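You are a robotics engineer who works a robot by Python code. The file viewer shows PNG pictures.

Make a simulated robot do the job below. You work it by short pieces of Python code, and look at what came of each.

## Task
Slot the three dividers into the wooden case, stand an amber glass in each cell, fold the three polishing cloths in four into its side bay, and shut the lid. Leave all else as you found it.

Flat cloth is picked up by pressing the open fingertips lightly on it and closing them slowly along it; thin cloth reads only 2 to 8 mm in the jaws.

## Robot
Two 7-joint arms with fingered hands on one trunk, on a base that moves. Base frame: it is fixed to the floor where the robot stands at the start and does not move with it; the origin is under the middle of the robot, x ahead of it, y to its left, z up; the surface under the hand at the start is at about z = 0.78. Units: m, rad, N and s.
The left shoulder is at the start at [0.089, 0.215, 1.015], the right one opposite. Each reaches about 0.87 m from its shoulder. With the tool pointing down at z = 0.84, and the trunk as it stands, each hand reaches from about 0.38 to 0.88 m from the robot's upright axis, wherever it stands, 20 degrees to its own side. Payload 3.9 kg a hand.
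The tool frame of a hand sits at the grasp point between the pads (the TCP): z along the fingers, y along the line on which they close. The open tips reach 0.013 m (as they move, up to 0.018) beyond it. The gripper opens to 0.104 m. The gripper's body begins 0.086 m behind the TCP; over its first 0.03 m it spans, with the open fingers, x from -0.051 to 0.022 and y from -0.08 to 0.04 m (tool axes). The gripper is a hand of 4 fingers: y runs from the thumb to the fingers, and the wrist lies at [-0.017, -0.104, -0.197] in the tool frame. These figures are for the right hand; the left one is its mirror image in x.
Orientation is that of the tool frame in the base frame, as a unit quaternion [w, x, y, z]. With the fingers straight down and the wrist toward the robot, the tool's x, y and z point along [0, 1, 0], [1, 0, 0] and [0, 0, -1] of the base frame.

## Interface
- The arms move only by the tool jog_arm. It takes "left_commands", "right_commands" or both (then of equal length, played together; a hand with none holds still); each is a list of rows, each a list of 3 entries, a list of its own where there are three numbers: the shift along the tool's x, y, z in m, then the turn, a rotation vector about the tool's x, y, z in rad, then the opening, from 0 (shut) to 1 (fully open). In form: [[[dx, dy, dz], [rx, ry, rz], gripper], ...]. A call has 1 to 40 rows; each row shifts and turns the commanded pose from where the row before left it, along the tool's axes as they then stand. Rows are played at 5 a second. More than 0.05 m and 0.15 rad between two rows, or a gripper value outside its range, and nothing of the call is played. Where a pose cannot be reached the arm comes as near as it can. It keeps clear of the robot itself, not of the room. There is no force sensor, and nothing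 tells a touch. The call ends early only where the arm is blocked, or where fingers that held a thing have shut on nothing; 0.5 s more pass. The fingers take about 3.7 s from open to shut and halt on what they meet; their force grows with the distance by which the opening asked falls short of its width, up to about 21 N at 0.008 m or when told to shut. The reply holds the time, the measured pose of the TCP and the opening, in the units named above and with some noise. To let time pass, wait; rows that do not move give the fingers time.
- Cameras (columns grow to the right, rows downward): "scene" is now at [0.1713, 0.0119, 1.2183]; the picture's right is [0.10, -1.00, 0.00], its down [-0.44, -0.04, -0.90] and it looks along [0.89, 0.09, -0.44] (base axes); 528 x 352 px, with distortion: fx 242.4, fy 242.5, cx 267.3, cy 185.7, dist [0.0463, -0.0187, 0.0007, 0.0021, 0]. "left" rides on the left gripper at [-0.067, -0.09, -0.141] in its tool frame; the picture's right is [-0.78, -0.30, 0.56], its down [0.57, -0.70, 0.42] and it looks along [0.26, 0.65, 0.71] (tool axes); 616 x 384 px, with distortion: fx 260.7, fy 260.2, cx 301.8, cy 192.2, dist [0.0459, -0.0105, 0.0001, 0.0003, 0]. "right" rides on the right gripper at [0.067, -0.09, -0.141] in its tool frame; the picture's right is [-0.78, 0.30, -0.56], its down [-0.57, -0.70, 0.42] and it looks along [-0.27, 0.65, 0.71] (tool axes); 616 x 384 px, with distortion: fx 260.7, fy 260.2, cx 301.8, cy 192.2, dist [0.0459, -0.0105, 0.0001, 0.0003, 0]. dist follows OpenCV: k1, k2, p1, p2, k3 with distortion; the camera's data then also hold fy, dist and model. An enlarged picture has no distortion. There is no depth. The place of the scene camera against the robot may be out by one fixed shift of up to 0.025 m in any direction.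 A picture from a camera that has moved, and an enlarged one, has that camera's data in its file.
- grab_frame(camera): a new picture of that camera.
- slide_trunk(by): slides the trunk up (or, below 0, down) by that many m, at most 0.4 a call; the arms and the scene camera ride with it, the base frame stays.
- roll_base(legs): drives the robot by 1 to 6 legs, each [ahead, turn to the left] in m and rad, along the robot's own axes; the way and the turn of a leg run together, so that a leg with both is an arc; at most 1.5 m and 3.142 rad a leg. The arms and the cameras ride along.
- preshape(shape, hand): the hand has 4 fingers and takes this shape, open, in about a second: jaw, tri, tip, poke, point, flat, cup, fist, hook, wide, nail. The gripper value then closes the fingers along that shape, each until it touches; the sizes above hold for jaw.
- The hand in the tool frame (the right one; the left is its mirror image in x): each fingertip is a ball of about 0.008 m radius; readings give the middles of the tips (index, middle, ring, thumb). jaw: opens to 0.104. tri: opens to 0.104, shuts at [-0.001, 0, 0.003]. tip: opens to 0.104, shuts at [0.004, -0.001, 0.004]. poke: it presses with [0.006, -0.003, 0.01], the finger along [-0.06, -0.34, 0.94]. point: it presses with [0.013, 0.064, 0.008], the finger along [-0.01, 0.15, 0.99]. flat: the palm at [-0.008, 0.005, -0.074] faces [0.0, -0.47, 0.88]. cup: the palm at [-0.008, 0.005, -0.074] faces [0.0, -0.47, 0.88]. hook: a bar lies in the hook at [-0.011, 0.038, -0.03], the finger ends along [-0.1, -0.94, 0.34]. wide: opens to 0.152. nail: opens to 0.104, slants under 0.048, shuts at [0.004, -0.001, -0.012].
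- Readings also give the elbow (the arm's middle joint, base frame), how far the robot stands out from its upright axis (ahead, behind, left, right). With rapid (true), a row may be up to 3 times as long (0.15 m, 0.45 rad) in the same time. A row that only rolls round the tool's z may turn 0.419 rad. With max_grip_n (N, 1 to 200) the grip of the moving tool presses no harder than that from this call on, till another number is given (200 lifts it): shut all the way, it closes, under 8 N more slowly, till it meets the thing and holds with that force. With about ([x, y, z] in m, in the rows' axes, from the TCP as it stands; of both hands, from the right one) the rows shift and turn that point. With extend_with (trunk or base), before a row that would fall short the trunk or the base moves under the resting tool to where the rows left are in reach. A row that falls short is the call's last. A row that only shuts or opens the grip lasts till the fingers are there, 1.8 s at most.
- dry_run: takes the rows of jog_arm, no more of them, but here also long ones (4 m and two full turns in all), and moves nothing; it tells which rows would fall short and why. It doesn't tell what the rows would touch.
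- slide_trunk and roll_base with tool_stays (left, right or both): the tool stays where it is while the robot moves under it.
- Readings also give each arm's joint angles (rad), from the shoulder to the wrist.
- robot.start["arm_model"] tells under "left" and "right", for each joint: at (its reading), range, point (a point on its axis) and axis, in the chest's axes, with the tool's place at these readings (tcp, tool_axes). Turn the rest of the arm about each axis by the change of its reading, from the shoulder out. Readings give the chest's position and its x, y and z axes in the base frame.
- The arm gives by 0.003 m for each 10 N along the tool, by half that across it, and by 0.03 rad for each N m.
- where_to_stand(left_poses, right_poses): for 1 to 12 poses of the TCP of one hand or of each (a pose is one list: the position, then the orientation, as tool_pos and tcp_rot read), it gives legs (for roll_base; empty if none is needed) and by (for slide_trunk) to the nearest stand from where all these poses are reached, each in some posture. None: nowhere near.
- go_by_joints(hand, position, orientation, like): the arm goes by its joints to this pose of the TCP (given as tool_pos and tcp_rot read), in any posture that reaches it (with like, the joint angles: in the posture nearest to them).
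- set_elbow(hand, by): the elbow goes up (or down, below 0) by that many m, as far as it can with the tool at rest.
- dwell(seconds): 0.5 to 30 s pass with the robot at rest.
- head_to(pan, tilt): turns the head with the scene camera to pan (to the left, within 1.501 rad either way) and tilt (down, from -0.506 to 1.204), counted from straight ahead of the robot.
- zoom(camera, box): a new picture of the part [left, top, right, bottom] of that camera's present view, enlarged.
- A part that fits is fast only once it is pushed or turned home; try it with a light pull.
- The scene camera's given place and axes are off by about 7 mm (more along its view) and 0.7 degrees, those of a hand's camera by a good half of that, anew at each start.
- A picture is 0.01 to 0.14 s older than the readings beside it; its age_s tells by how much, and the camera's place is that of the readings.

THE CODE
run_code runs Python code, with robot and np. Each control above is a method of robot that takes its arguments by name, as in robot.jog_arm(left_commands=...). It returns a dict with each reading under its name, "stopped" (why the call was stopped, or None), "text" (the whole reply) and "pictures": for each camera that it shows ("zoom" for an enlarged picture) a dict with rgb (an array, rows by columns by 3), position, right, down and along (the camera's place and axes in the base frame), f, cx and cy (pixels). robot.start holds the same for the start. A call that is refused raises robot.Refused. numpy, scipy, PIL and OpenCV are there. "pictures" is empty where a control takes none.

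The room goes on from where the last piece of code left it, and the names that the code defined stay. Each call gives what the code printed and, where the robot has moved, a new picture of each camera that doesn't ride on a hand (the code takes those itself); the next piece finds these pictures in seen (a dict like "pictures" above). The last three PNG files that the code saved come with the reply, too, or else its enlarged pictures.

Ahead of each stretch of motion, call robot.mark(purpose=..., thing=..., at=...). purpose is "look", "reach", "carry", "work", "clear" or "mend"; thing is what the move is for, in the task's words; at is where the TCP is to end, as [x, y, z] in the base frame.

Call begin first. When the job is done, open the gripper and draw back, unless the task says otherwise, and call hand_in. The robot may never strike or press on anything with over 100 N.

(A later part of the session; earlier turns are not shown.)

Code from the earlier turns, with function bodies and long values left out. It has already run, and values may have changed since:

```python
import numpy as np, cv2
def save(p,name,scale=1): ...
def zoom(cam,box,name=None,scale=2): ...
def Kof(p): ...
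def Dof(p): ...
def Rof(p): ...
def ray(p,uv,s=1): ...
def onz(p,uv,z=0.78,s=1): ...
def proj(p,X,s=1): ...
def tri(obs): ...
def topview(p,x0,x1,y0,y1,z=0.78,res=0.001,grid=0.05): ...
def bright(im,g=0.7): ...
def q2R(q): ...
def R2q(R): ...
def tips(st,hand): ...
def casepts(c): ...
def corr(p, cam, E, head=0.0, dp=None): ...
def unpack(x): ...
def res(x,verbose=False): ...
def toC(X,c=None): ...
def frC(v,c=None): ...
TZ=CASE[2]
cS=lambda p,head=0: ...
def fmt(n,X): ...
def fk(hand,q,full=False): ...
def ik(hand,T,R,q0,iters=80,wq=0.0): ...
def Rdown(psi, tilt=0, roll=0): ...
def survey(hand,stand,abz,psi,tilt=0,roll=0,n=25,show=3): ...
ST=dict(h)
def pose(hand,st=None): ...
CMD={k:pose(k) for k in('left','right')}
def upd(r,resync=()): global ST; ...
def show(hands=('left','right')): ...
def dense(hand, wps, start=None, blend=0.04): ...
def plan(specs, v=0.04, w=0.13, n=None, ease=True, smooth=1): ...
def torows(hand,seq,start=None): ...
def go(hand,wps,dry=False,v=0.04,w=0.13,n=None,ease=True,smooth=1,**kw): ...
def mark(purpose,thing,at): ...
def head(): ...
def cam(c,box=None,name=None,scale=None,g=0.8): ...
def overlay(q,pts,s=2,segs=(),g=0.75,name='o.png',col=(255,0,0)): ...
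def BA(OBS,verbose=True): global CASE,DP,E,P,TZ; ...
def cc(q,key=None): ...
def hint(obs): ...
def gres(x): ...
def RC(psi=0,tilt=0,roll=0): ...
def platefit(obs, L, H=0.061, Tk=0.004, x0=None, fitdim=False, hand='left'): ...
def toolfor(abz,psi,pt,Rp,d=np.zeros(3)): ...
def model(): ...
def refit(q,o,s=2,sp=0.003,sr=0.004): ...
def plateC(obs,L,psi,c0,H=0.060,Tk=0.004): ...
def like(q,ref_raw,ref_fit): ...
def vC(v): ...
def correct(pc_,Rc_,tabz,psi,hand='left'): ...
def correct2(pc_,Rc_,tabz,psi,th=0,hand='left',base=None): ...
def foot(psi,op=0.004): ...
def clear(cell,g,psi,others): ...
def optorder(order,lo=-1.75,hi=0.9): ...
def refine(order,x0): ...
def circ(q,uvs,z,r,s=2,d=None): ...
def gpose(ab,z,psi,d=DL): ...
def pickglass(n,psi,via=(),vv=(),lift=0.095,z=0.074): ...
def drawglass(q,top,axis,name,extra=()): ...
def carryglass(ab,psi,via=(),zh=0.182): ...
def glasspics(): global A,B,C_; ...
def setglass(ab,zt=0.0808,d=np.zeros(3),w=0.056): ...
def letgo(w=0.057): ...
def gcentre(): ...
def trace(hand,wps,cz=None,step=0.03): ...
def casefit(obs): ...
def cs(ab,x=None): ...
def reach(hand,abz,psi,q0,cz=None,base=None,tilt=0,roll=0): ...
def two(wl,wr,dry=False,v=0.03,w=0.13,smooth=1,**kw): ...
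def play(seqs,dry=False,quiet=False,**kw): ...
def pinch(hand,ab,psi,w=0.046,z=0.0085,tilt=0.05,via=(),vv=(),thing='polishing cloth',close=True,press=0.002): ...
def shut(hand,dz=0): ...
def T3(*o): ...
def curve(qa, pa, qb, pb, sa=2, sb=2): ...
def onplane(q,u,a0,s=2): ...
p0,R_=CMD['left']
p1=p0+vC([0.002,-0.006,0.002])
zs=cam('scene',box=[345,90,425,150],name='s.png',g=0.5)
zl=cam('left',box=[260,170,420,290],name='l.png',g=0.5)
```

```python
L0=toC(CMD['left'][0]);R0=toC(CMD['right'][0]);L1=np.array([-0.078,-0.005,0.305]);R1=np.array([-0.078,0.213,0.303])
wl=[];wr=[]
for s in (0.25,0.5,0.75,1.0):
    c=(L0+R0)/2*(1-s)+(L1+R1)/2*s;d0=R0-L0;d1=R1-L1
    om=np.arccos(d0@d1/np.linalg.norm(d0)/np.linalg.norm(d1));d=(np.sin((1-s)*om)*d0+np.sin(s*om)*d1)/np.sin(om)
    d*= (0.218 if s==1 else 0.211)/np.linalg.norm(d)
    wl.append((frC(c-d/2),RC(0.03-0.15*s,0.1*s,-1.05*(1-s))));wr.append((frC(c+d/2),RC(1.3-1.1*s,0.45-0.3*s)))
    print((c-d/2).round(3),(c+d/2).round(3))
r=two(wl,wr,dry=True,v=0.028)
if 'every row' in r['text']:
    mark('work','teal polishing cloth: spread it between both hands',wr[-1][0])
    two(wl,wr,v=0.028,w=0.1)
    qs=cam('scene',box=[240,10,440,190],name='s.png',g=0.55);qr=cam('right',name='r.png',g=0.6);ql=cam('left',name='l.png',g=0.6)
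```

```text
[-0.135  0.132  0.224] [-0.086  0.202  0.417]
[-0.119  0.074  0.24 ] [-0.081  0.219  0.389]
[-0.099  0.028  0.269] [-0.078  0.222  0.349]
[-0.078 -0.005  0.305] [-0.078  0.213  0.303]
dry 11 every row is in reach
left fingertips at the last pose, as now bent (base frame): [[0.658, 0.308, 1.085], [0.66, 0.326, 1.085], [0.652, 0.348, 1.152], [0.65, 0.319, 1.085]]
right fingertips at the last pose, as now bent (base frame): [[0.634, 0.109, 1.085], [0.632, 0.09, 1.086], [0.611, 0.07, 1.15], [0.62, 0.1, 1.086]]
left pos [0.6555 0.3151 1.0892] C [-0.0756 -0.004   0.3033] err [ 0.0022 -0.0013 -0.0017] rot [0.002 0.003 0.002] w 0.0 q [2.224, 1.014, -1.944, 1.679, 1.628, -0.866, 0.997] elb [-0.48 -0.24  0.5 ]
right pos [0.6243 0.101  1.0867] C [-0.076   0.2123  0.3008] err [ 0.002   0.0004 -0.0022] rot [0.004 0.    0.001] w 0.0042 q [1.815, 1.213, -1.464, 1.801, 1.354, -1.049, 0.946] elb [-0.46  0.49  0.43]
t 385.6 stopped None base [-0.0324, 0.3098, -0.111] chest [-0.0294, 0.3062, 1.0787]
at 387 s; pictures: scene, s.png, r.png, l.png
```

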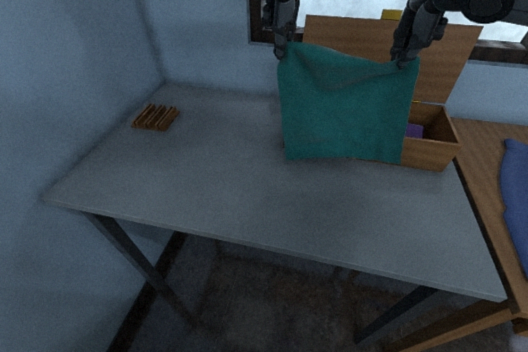

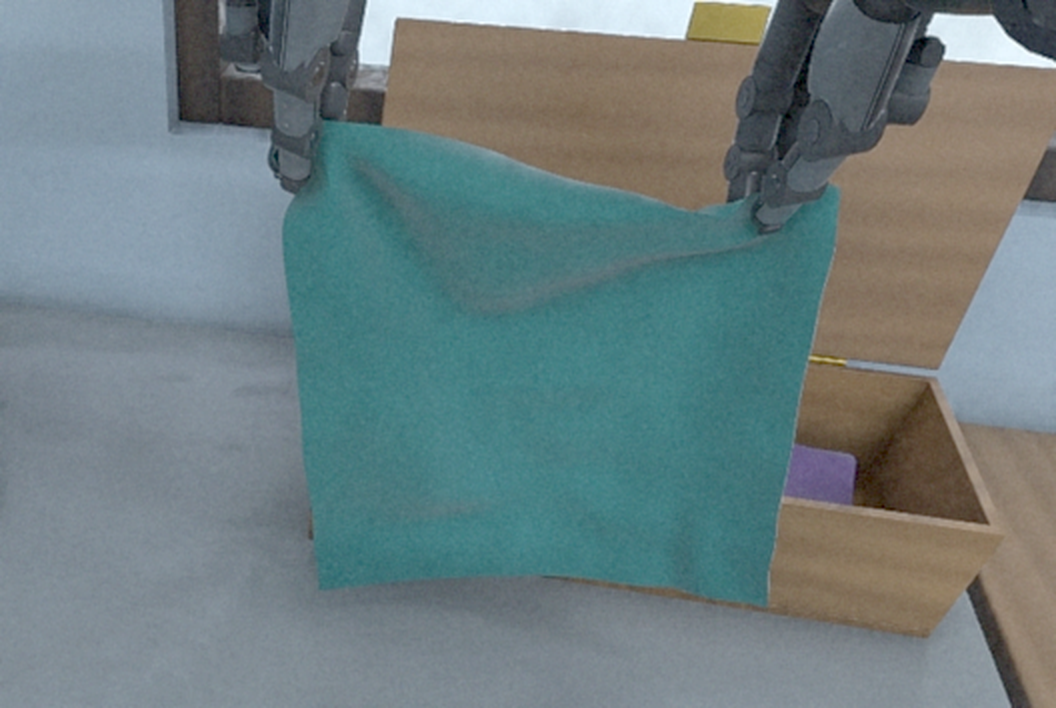

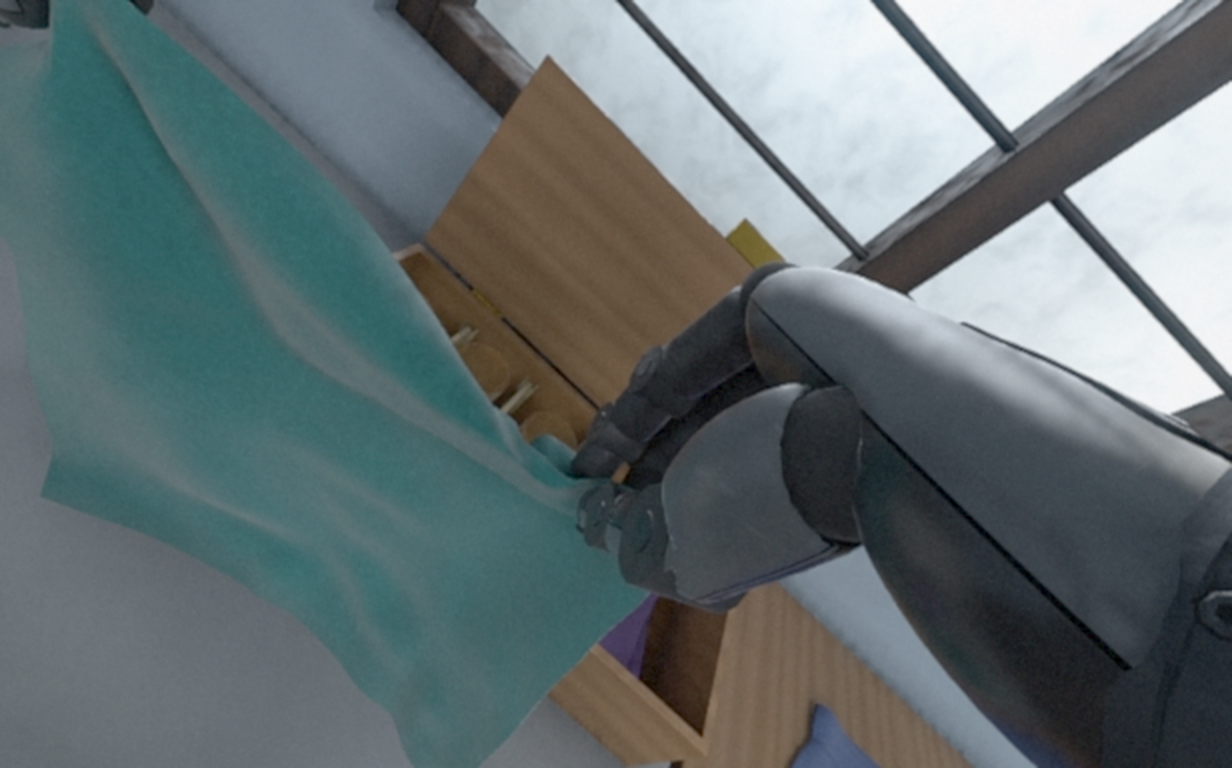

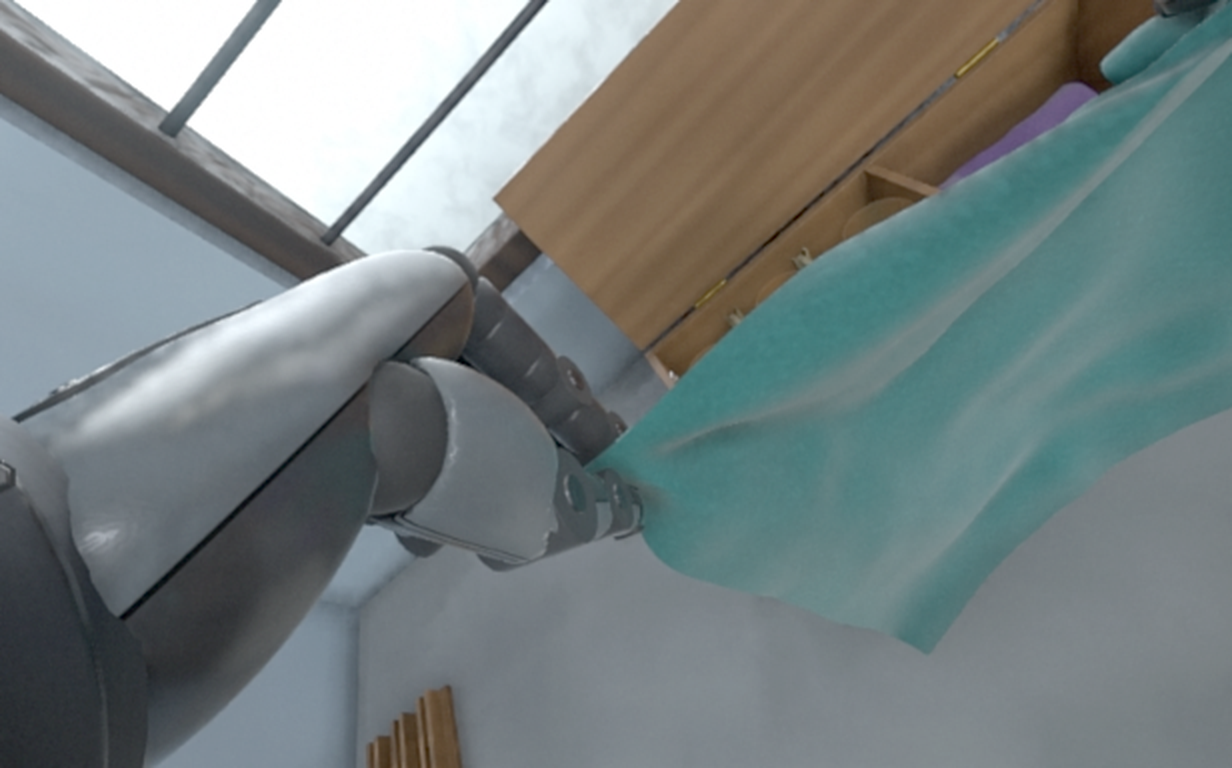

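```python
print('BL',T3((qs,(319,589),2),(ql,(928,654),2),(qr,(42,497),2)))
for u in [(768,606),(540,575),(283,230),(325,122),(835,188),(830,260),(690,210)]: print(u,onplane(qs,u,-0.076))
print('TR',T3((qs,(828,280),2),(qr,(650,595),2)))
```

```text
BL (array([-0.1076,  0.0252,  0.0499]), array([0.0017, 0.0007, 0.002 ]))
(768, 606) [-0.076   0.3026  0.0685]
(540, 575) [-0.076   0.163   0.0652]
(283, 230) [-0.076  -0.0153  0.2665]
(325, 122) [-0.076   0.0031  0.319 ]
(835, 188) [-0.076   0.2361  0.3112]
(830, 260) [-0.076   0.2475  0.28  ]
(690, 210) [-0.076   0.1786  0.2959]
TR (array([-0.0669,  0.2563,  0.2679]), array([0.0027, 0.0027]))
at 387 s; pictures: none, as the robot has not moved
```

```python
bl,br=-0.005,0.22
wl=[(frC([-0.045,bl,0.285]),RC(-0.12,0.15))];wr=[(frC([-0.045,br,0.25]),RC(0.15,0.2))]
r=two(wl,wr,dry=True,v=0.012)
if 'every row' in r['text']:
    mark('work','teal polishing cloth: lay the lower half down',frC([-0.225,br,0.1]))
    two(wl,wr,v=0.012)
    qs=cam('scene',box=[240,10,440,190],name='s.png',g=0.55);qr=cam('right',name='r.png',g=0.6);ql=cam('left',name='l.png',g=0.6)
```

```text
dry 7 every row is in reach
left fingertips at the last pose, as now bent (base frame): [[0.691, 0.303, 1.066], [0.691, 0.322, 1.066], [0.682, 0.344, 1.132], [0.683, 0.315, 1.065]]
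right fingertips at the last pose, as now bent (base frame): [[0.666, 0.098, 1.032], [0.663, 0.079, 1.034], [0.638, 0.059, 1.096], [0.652, 0.09, 1.032]]
left pos [0.6885 0.3105 1.0694] C [-0.0423 -0.0042  0.2835] err [ 0.0026 -0.0012 -0.0015] rot [ 0.002 -0.005 -0.001] w 0.0 q [2.168, 0.955, -1.977, 1.604, 1.555, -0.766, 1.031] elb [-0.47 -0.23  0.49]
right pos [0.6552 0.0897 1.0342] C [-0.0438  0.2191  0.2483] err [ 0.0013  0.0007 -0.0017] rot [ 0.006  0.004 -0.004] w 0.0042 q [1.731, 1.173, -1.541, 1.768, 1.175, -0.932, 1.066] elb [-0.44  0.49  0.41]
t 388.6 stopped None base [-0.0324, 0.3098, -0.111] chest [-0.0295, 0.3063, 1.0787]
at 390 s; pictures: scene, s.png, r.png, l.png
```

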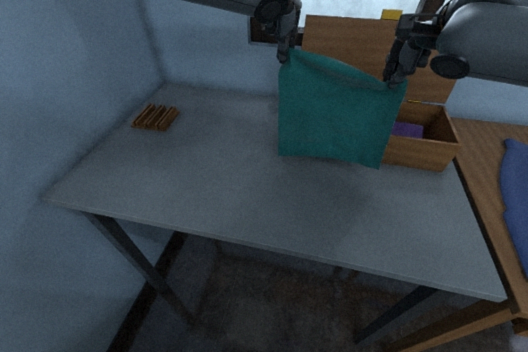

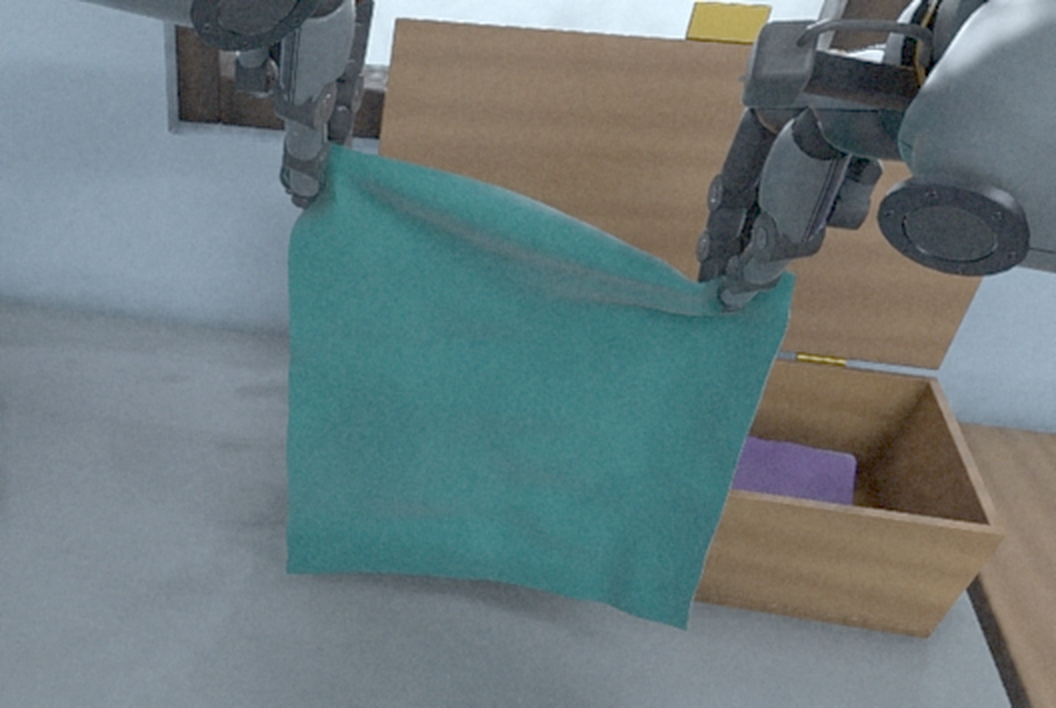

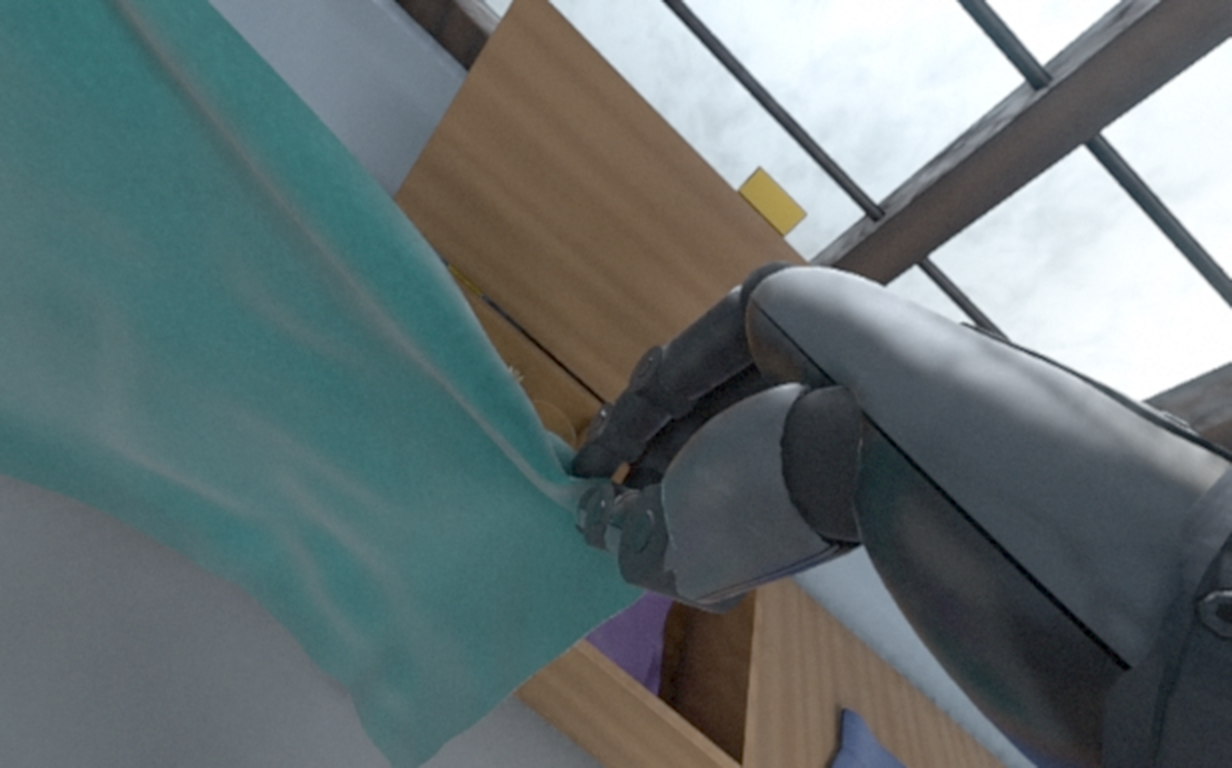

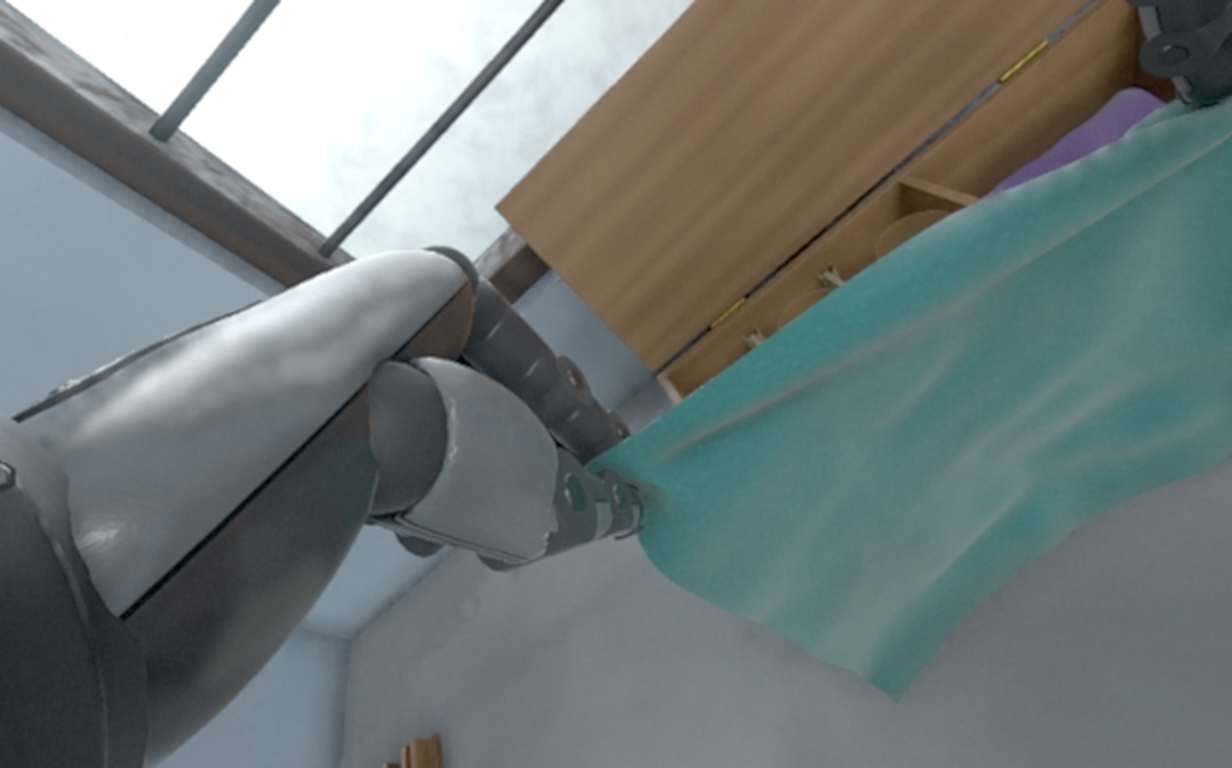

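```python
print('BL',T3((qs,(287,573),2),(ql,(897,702),2)))
print('BR',T3((qs,(687,630),2),(qr,(408,775),2)))
print('kink',T3((qs,(607,603),2),(qr,(350,692),2)))
curve(qs,[(380,574),(460,579),(540,591)],ql,[(897,702),(940,645),(985,597),(1075,528),(1140,493),(1232,470)])
curve(qs,[(460,579),(540,591)],qr,[(0,476),(100,510),(180,552),(245,590),(300,645),(350,692)])
```

```text
BL (array([-0.0726, -0.0033,  0.0293]), array([0.0005, 0.0005]))
BR (array([-0.0772,  0.2646,  0.0395]), array([0.001, 0.001]))
kink (array([-0.0624,  0.2147,  0.0388]), array([0.0017, 0.0017]))
(380, 574) [-0.0565  0.0601  0.0278] [0.0001 0.0001]
(460, 579) [-0.0516  0.115   0.0303] [0.0004 0.0004]
(540, 591) [-0.0551  0.1698  0.034 ] [0.0001 0.0001]
(460, 579) [-0.0509  0.1155  0.0299] [0.0001 0.0001]
(540, 591) [-0.0552  0.1696  0.0341] [0.0001 0.0001]
at 390 s; pictures: none, as the robot has not moved
```

```python
path=[(-0.025,0.012),(-0.022,0.0),(-0.06,-0.008),(-0.10,-0.026),(-0.15,-0.062),(-0.193,-0.10),(-0.226,-0.133)]
wl=[(frC([a,bl,0.258+z]),RC(-0.12,0.15-0.15*i/6)) for i,(a,z) in enumerate(path)]
wr=[(frC([a,br,0.214+z]),RC(0.15,0.2-0.2*i/6)) for i,(a,z) in enumerate(path)]
r=two(wl,wr,dry=True,v=0.02)
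if 'every row' in r['text']:
    two(wl,wr,v=[0.012,0.007,0.014,0.018,0.022,0.022,0.02])
    qs=cam('scene',name='s.png',g=0.6);qr=cam('right',name='r.png',g=0.6);ql=cam('left',name='l.png',g=0.6)
```

```text
dry 17 every row is in reach
left fingertips at the last pose, as now bent (base frame): [[0.511, 0.329, 0.906], [0.511, 0.347, 0.907], [0.512, 0.367, 0.974], [0.503, 0.34, 0.906]]
right fingertips at the last pose, as now bent (base frame): [[0.486, 0.123, 0.861], [0.483, 0.104, 0.863], [0.471, 0.085, 0.929], [0.472, 0.115, 0.864]]
left pos [0.5095 0.3365 0.9092] C [-0.2232 -0.0044  0.1233] err [ 0.0027 -0.001  -0.0017] rot [-0.002 -0.004  0.003] w 0.0 q [2.129, 1.213, -2.171, 2.32, 1.004, -0.806, 1.623] elb [-0.5  -0.3   0.47]
right pos [0.4761 0.1155 0.8658] C [-0.2248  0.2191  0.0799] err [ 0.0013  0.0008 -0.0011] rot [ 0.001  0.001 -0.001] w 0.0042 q [1.506, 1.396, -1.686, 2.37, 0.815, -1.007, 1.475] elb [-0.49  0.55  0.37]
t 393.9 stopped None base [-0.0324, 0.3098, -0.111] chest [-0.0294, 0.3064, 1.0785]
at 394 s; pictures: scene, s.png, r.png, l.png
```

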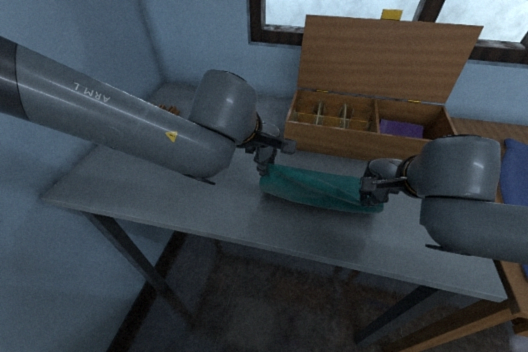

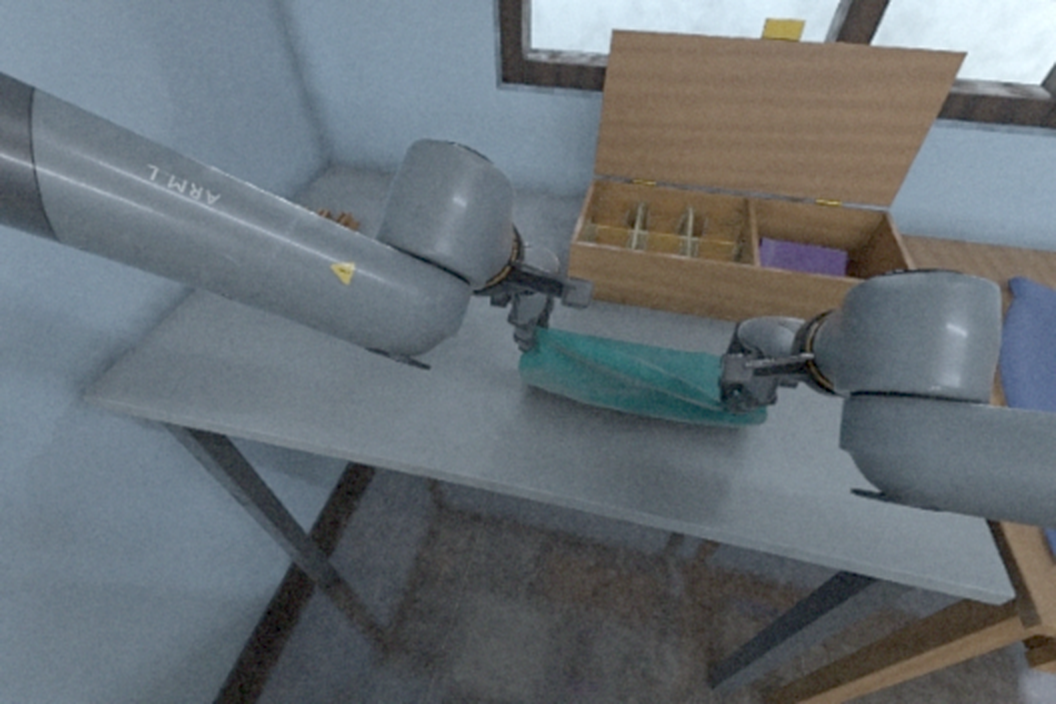

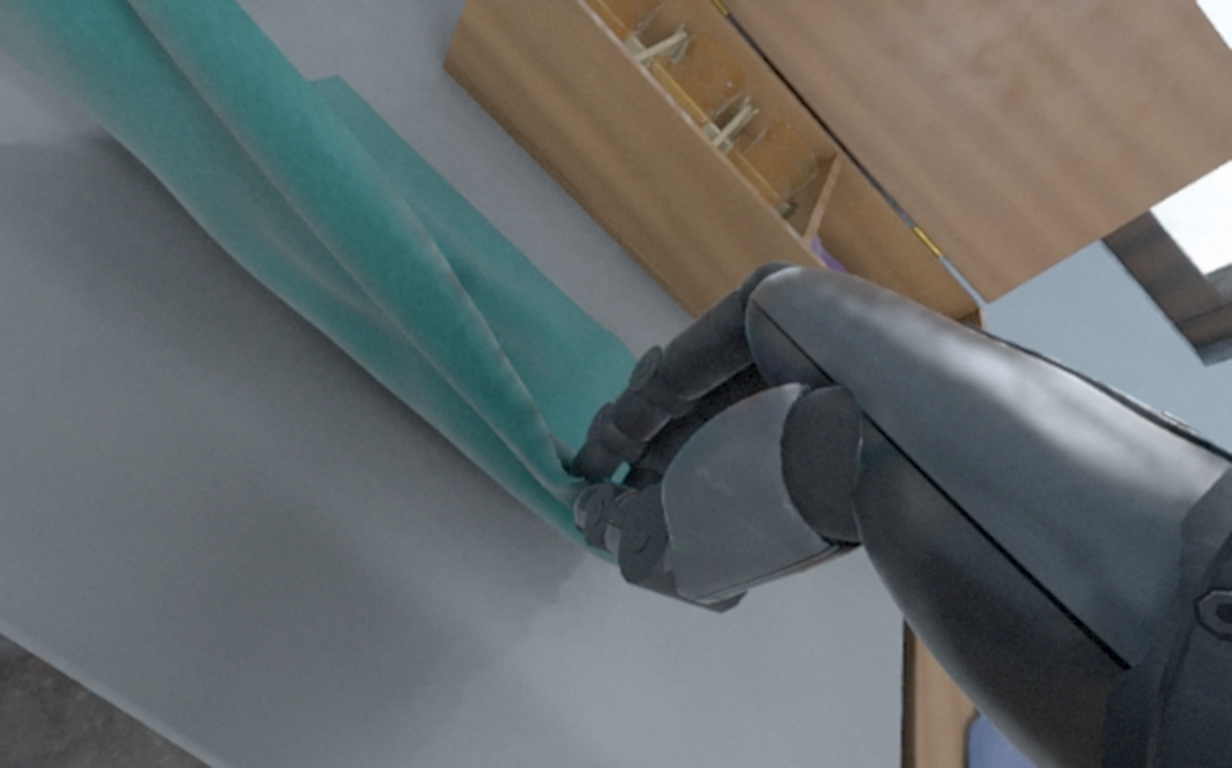

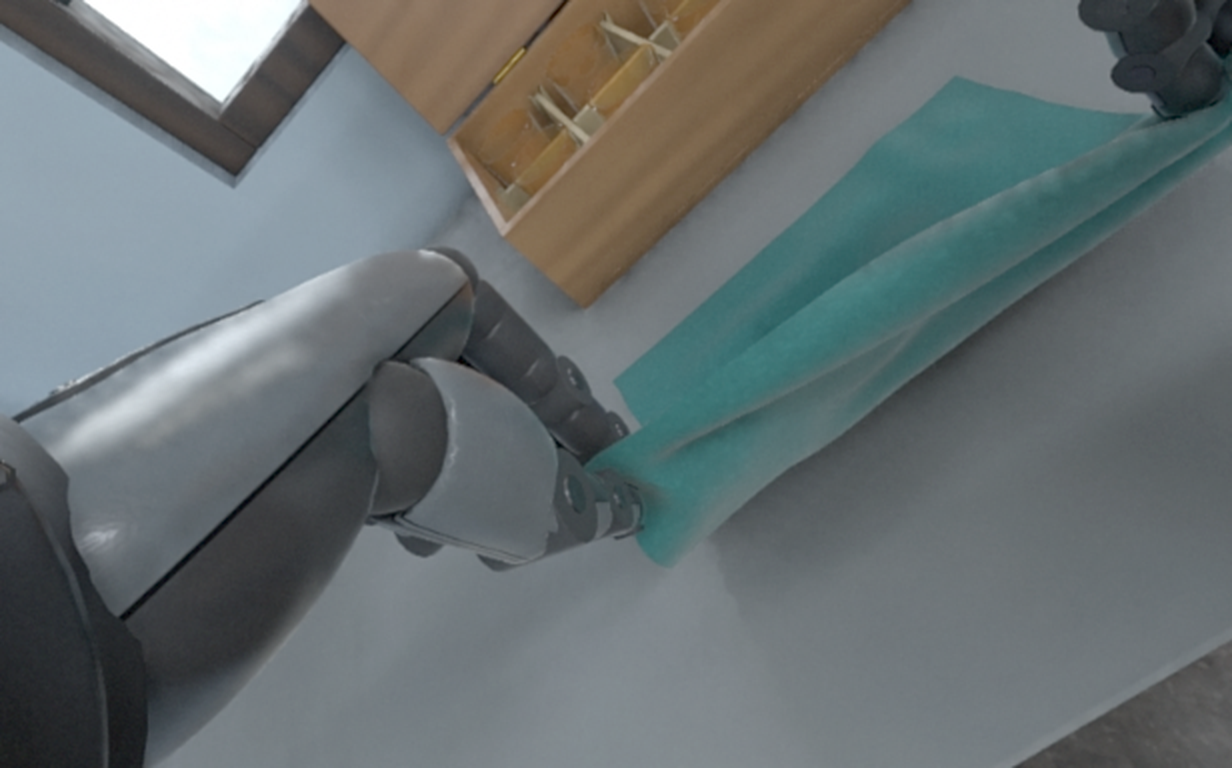

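```python
print('L',toC(onz(ql,(614,382),TZ+0.002,2)).round(4),toC(onz(qr,(337,75),TZ+0.002,2)).round(4))
print('R',toC(onz(ql,(957,76),TZ+0.002,2)).round(4),'mid',toC(onz(ql,(790,228),TZ+0.002,2)).round(4),toC(onz(qr,(520,245),TZ+0.002,2)).round(4),toC(onz(qr,(635,355),TZ+0.002,2)).round(4))
print('right side',toC(onz(ql,(1060,105),TZ+0.002,2)).round(4),'left side',toC(onz(ql,(640,422),TZ+0.002,2)).round(4))
z_=cam('left',box=[480,0,616,110],name='l.png',g=0.5);z2_=cam('right',box=[230,180,350,290],name='r.png',g=0.5);z3_=cam('scene',box=[330,160,410,225],name='s.png',g=0.5)
```

```text
L [-0.0764 -0.0138  0.002 ] [-0.0784 -0.0063  0.002 ]
R [-0.0779  0.2535  0.002 ] mid [-0.0792  0.1347  0.002 ] [-0.0751  0.1236  0.002 ] [-0.0752  0.221   0.002 ]
right side [-0.1387  0.2524  0.002 ] left side [-0.1171 -0.014   0.002 ]
at 394 s; pictures: l.png, r.png, s.png
```

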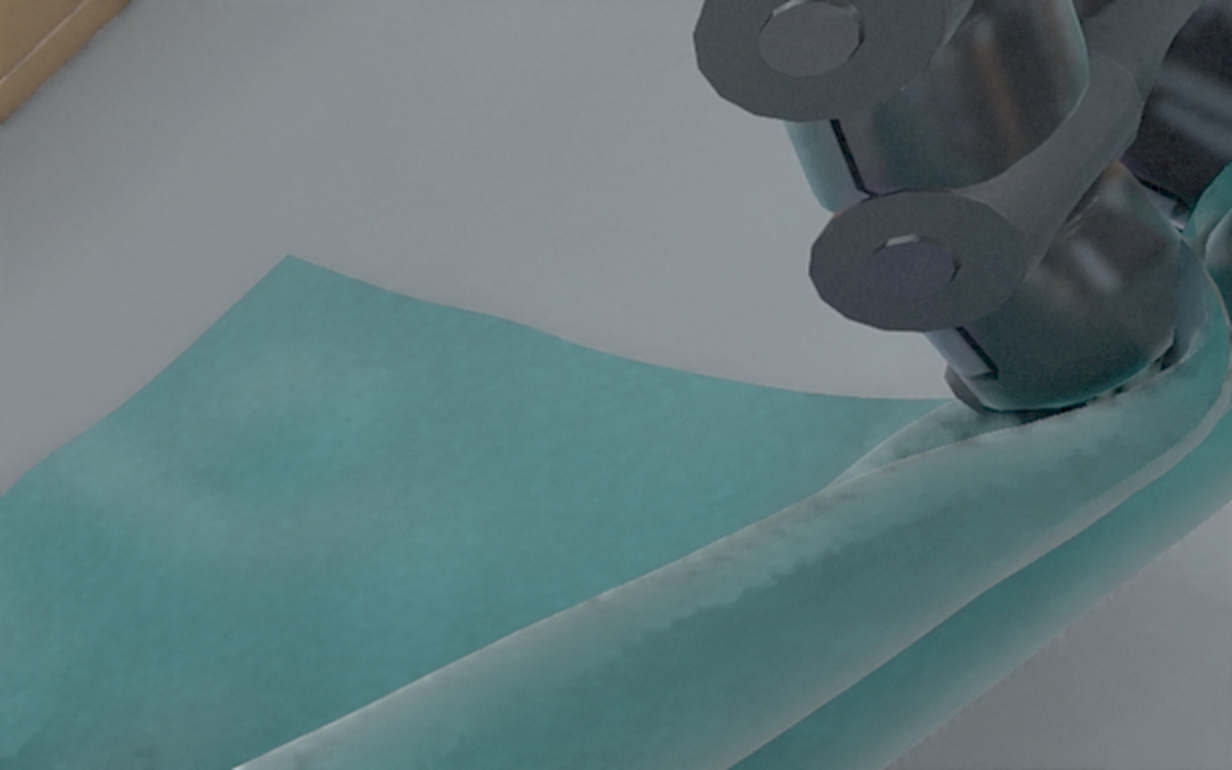

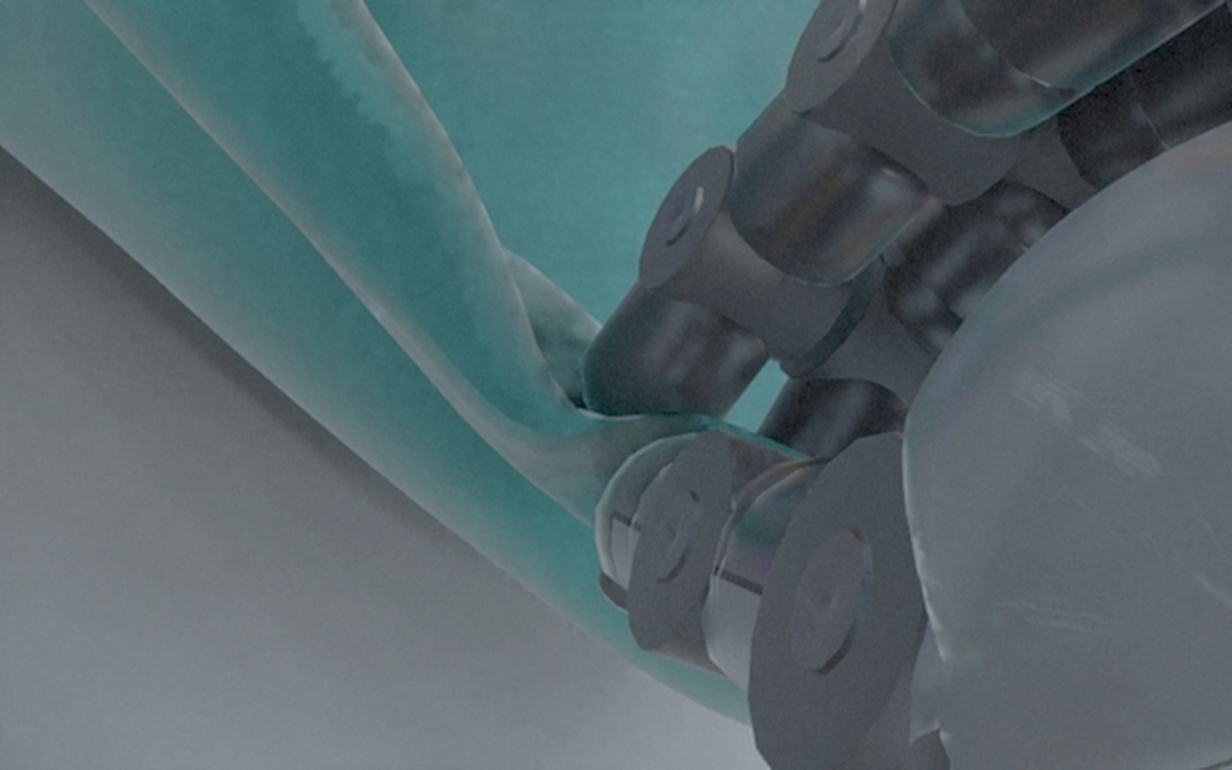

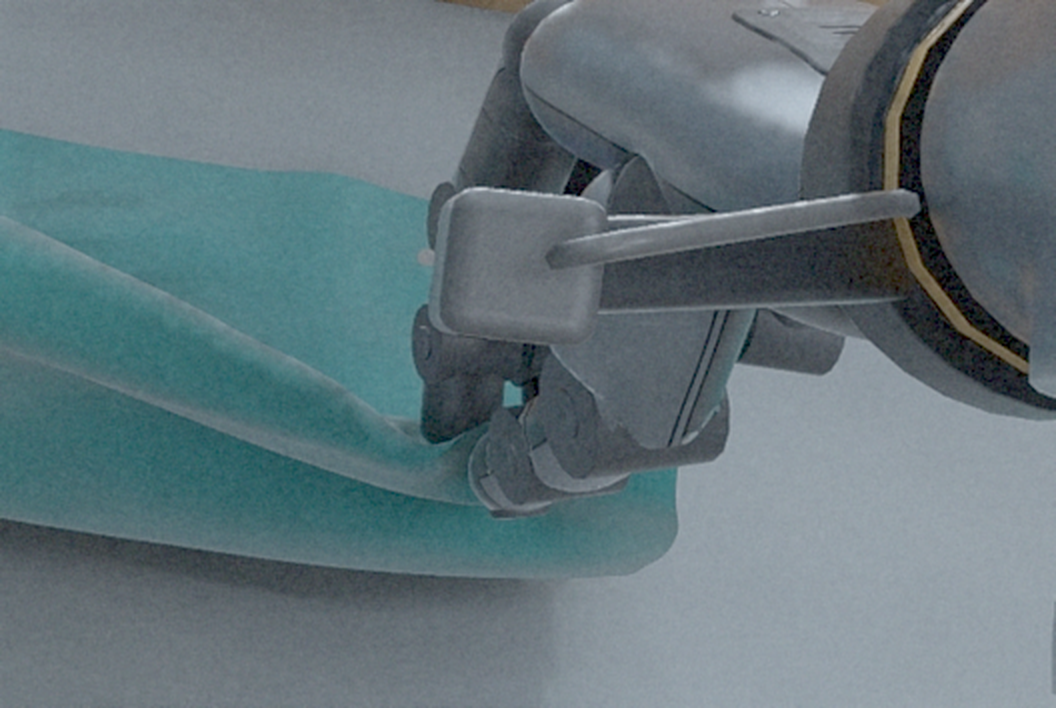

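```python
wl=[(frC([-0.272,bl,0.08]),RC(-0.2,-0.25)),(frC([-0.305,bl,0.042]),RC(-0.3,-0.45)),(frC([-0.318,bl,0.026]),RC(-0.3,-0.5))]
wr=[(frC([-0.252,br,0.053]),RC(0.2,-0.2)),(frC([-0.27,br,0.033]),RC(0.25,-0.35)),(frC([-0.278,br,0.024]),RC(0.25,-0.4))]
trace('left',wl+[(frC([-0.335,bl,0.06]),)]);trace('right',wr+[(frC([-0.345,br,0.024]),RC(0.25,-0.5))])
r=two(wl+[(frC([-0.335,bl,0.06]),)],wr+[(frC([-0.345,br,0.024]),RC(0.25,-0.5))],dry=True,v=0.02)
print('table edge',toC(onz(qr,(100,700),TZ,2)).round(3),toC(onz(ql,(1130,705),TZ,2)).round(3))
```

```text
err 0.0002 minb -0.297 margin 0.17 [ 2.13  1.1  -2.14  2.33  1.66 -0.84  1.13] elb [-0.48 -0.27  0.48] wr [-0.33 -0.02  0.28]
err 0.0002 minb 0.234 margin 0.09 [ 1.55  1.33 -1.73  2.43  1.34 -1.12  1.24] elb [-0.47  0.54  0.37] wr [-0.34  0.24  0.25]
dry 12 every row is in reach
left fingertips at the last pose, as now bent (base frame): [[0.4, 0.345, 0.839], [0.405, 0.363, 0.842], [0.438, 0.368, 0.903], [0.395, 0.358, 0.845]]
right fingertips at the last pose, as now bent (base frame): [[0.364, 0.141, 0.801], [0.364, 0.122, 0.804], [0.388, 0.105, 0.868], [0.354, 0.131, 0.81]]
table edge [-0.329  0.146  0.   ] [-0.33   0.069  0.   ]
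at 394 s; pictures: scene
```

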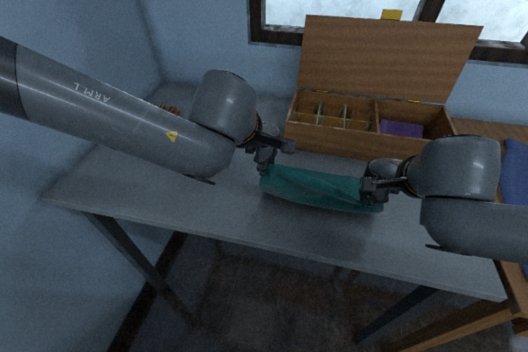

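```python
mark('work','teal polishing cloth: lay it out flat',wr[-1][0])
two(wl,wr,v=[0.02,0.016,0.01])
qs=cam('scene',box=[220,140,420,270],name='s.png',g=0.55);qr=cam('right',name='r.png',g=0.6);ql=cam('left',name='l.png',g=0.6)
print(toC(tips(ST,'right')).round(4))
```

```text
left pos [0.4183 0.3495 0.8105] C [-0.3153 -0.0043  0.0246] err [ 0.0026 -0.001  -0.0014] rot [-0.    -0.004  0.001] w 0.0 q [2.033, 1.023, -2.157, 2.246, 1.578, -0.789, 1.15] elb [-0.46 -0.26  0.46]
right pos [0.4247 0.1222 0.8089] C [-0.2766  0.2197  0.023 ] err [ 0.0014  0.0001 -0.001 ] rot [-0.003  0.002 -0.004] w 0.0042 q [1.546, 1.274, -1.724, 2.264, 1.288, -1.044, 1.168] elb [-0.46  0.53  0.37]
t 396.3 stopped None base [-0.0324, 0.3098, -0.111] chest [-0.0292, 0.3064, 1.0782]
[[-0.2711  0.2095  0.0158]
 [-0.269   0.2291  0.0186]
 [-0.2492  0.2438  0.0836]
 [-0.2807  0.221   0.0244]]
at 396 s; pictures: scene, s.png, r.png, l.png
```

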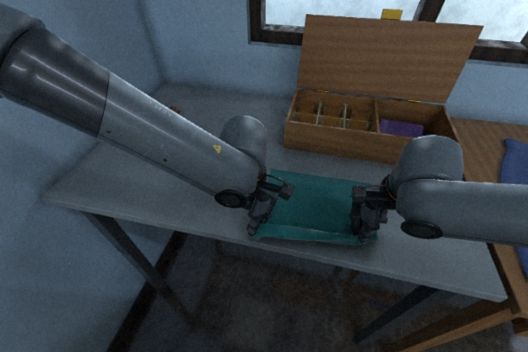

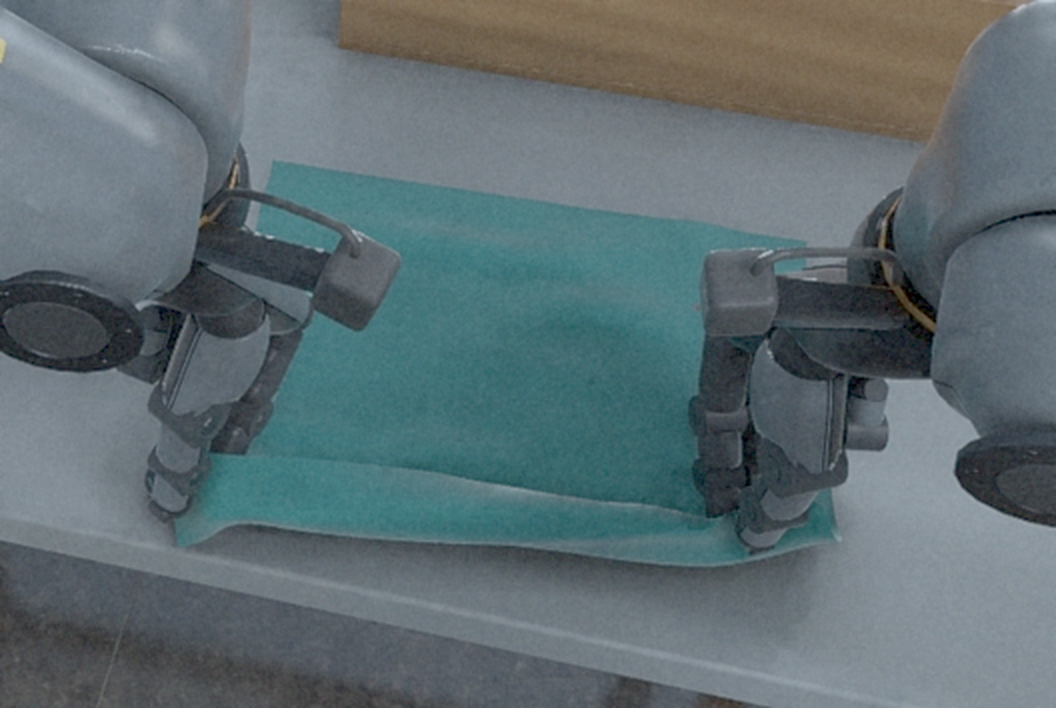

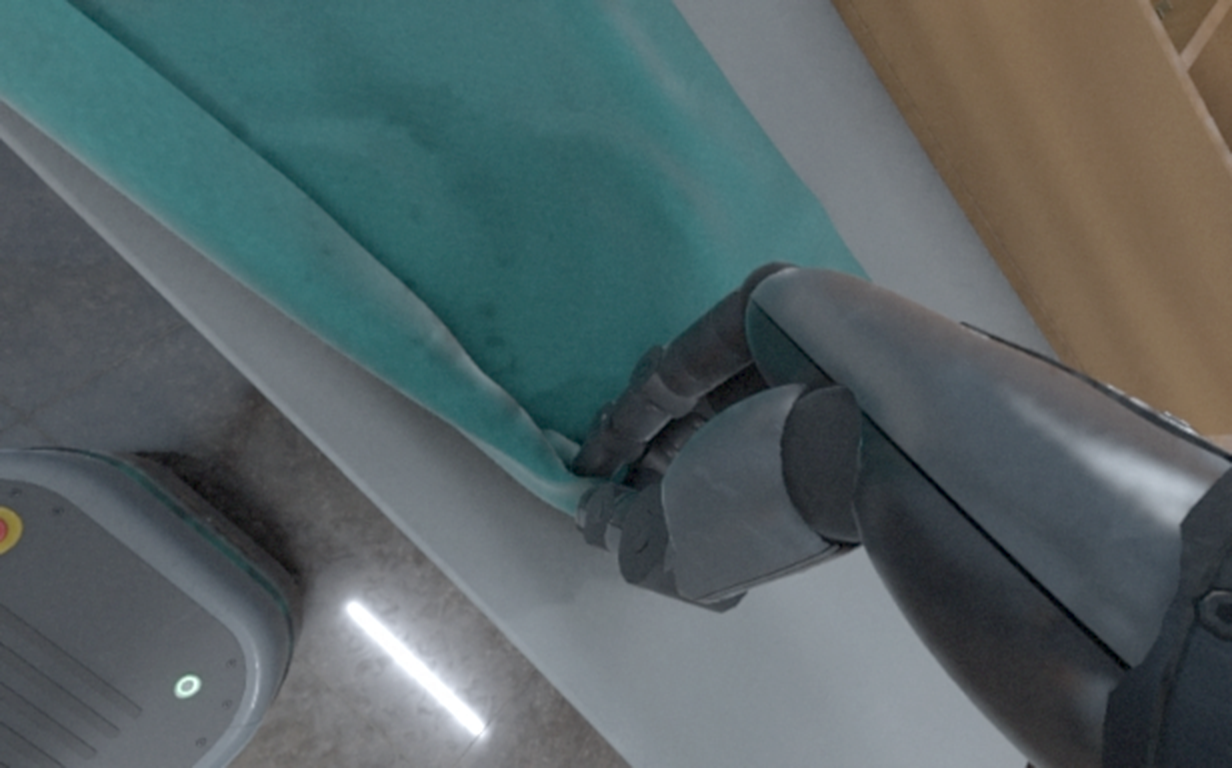

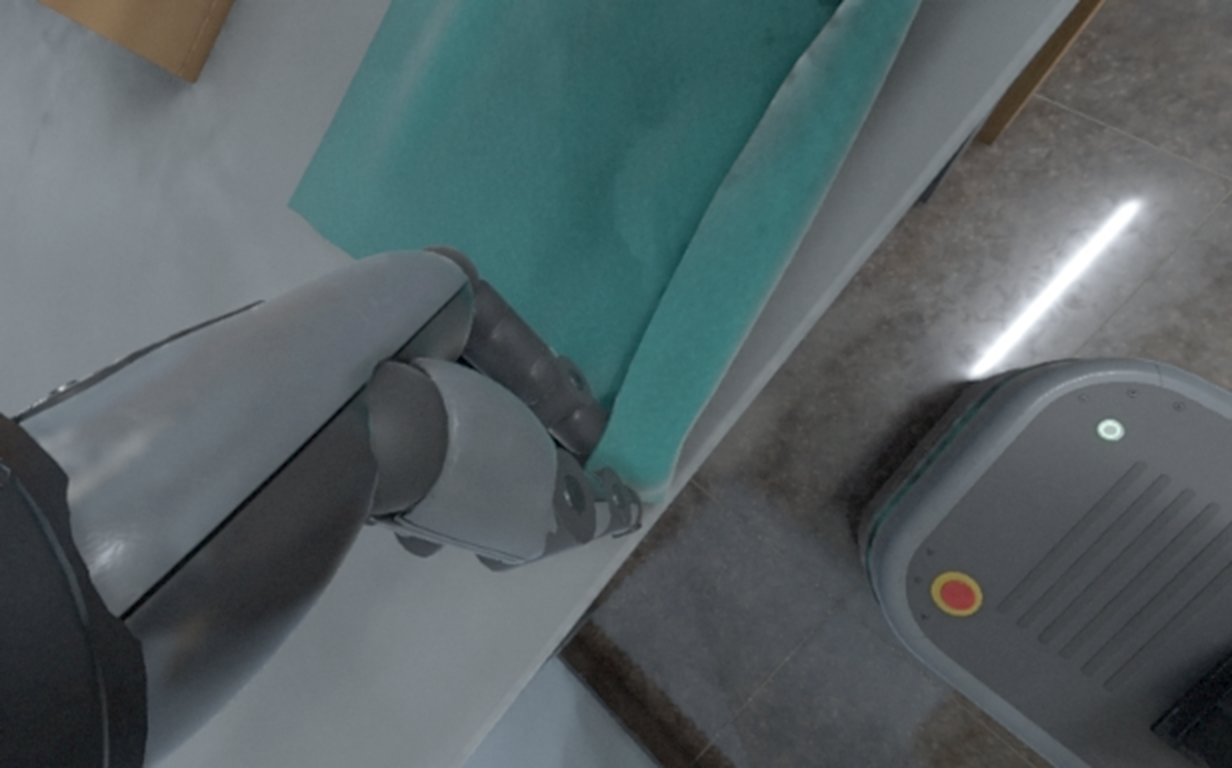

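```python
wl=[(frC([-0.319,bl,0.028]),RC(-0.3,-0.5),0.12),(frC([-0.322,bl,0.029]),RC(-0.3,-0.5),0.24),(frC([-0.345,bl,0.031]),RC(-0.35,-0.6),0.25),(frC([-0.35,bl,0.05]),RC(-0.35,-0.62),0.25),(frC([-0.315,bl,0.085]),RC(-0.28,-0.45),0.28)]
wr=[(frC([-0.279,br,0.024]),RC(0.25,-0.4),0.12),(frC([-0.283,br,0.024]),RC(0.25,-0.4),0.24),(frC([-0.335,br,0.026]),RC(0.3,-0.52),0.25),(frC([-0.345,br,0.048]),RC(0.3,-0.58),0.25),(frC([-0.315,br,0.085]),RC(0.26,-0.45),0.28)]
r=two(wl,wr,dry=True,v=0.02)
if 'every row' in r['text']:
    mark('work','teal polishing cloth: stroke the hem flat',wr[2][0])
    two(wl,wr,v=[0.003,0.004,0.014,0.016,0.03],smooth=0)
    qs=cam('scene',box=[220,140,420,270],name='s.png',g=0.55);qr=cam('right',name='r.png',g=0.6);ql=cam('left',name='l.png',g=0.6)
```

```text
dry 11 every row is in reach
left fingertips at the last pose, as now bent (base frame): [[0.42, 0.342, 0.864], [0.425, 0.36, 0.867], [0.455, 0.367, 0.93], [0.416, 0.354, 0.87]]
right fingertips at the last pose, as now bent (base frame): [[0.394, 0.137, 0.862], [0.394, 0.118, 0.865], [0.415, 0.101, 0.93], [0.384, 0.127, 0.872]]
left pos [0.4212 0.3483 0.8703] C [-0.3122 -0.0036  0.0844] err [ 0.0025 -0.0018 -0.0006] rot [ 0.    -0.002 -0.001] w 0.0281 q [2.15, 1.126, -2.103, 2.3, 1.681, -0.871, 1.114] elb [-0.49 -0.28  0.48]
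right pos [0.3881 0.1276 0.87  ] C [-0.3136  0.2196  0.0841] err [ 0.0014  0.0002 -0.0009] rot [ 0.003 -0.003  0.   ] w 0.0293 q [1.656, 1.37, -1.632, 2.381, 1.506, -1.176, 1.131] elb [-0.48  0.54  0.4 ]
t 399.0 stopped None base [-0.0324, 0.3098, -0.111] chest [-0.0295, 0.3063, 1.0789]
at 400 s; pictures: scene, s.png, r.png, l.png
```

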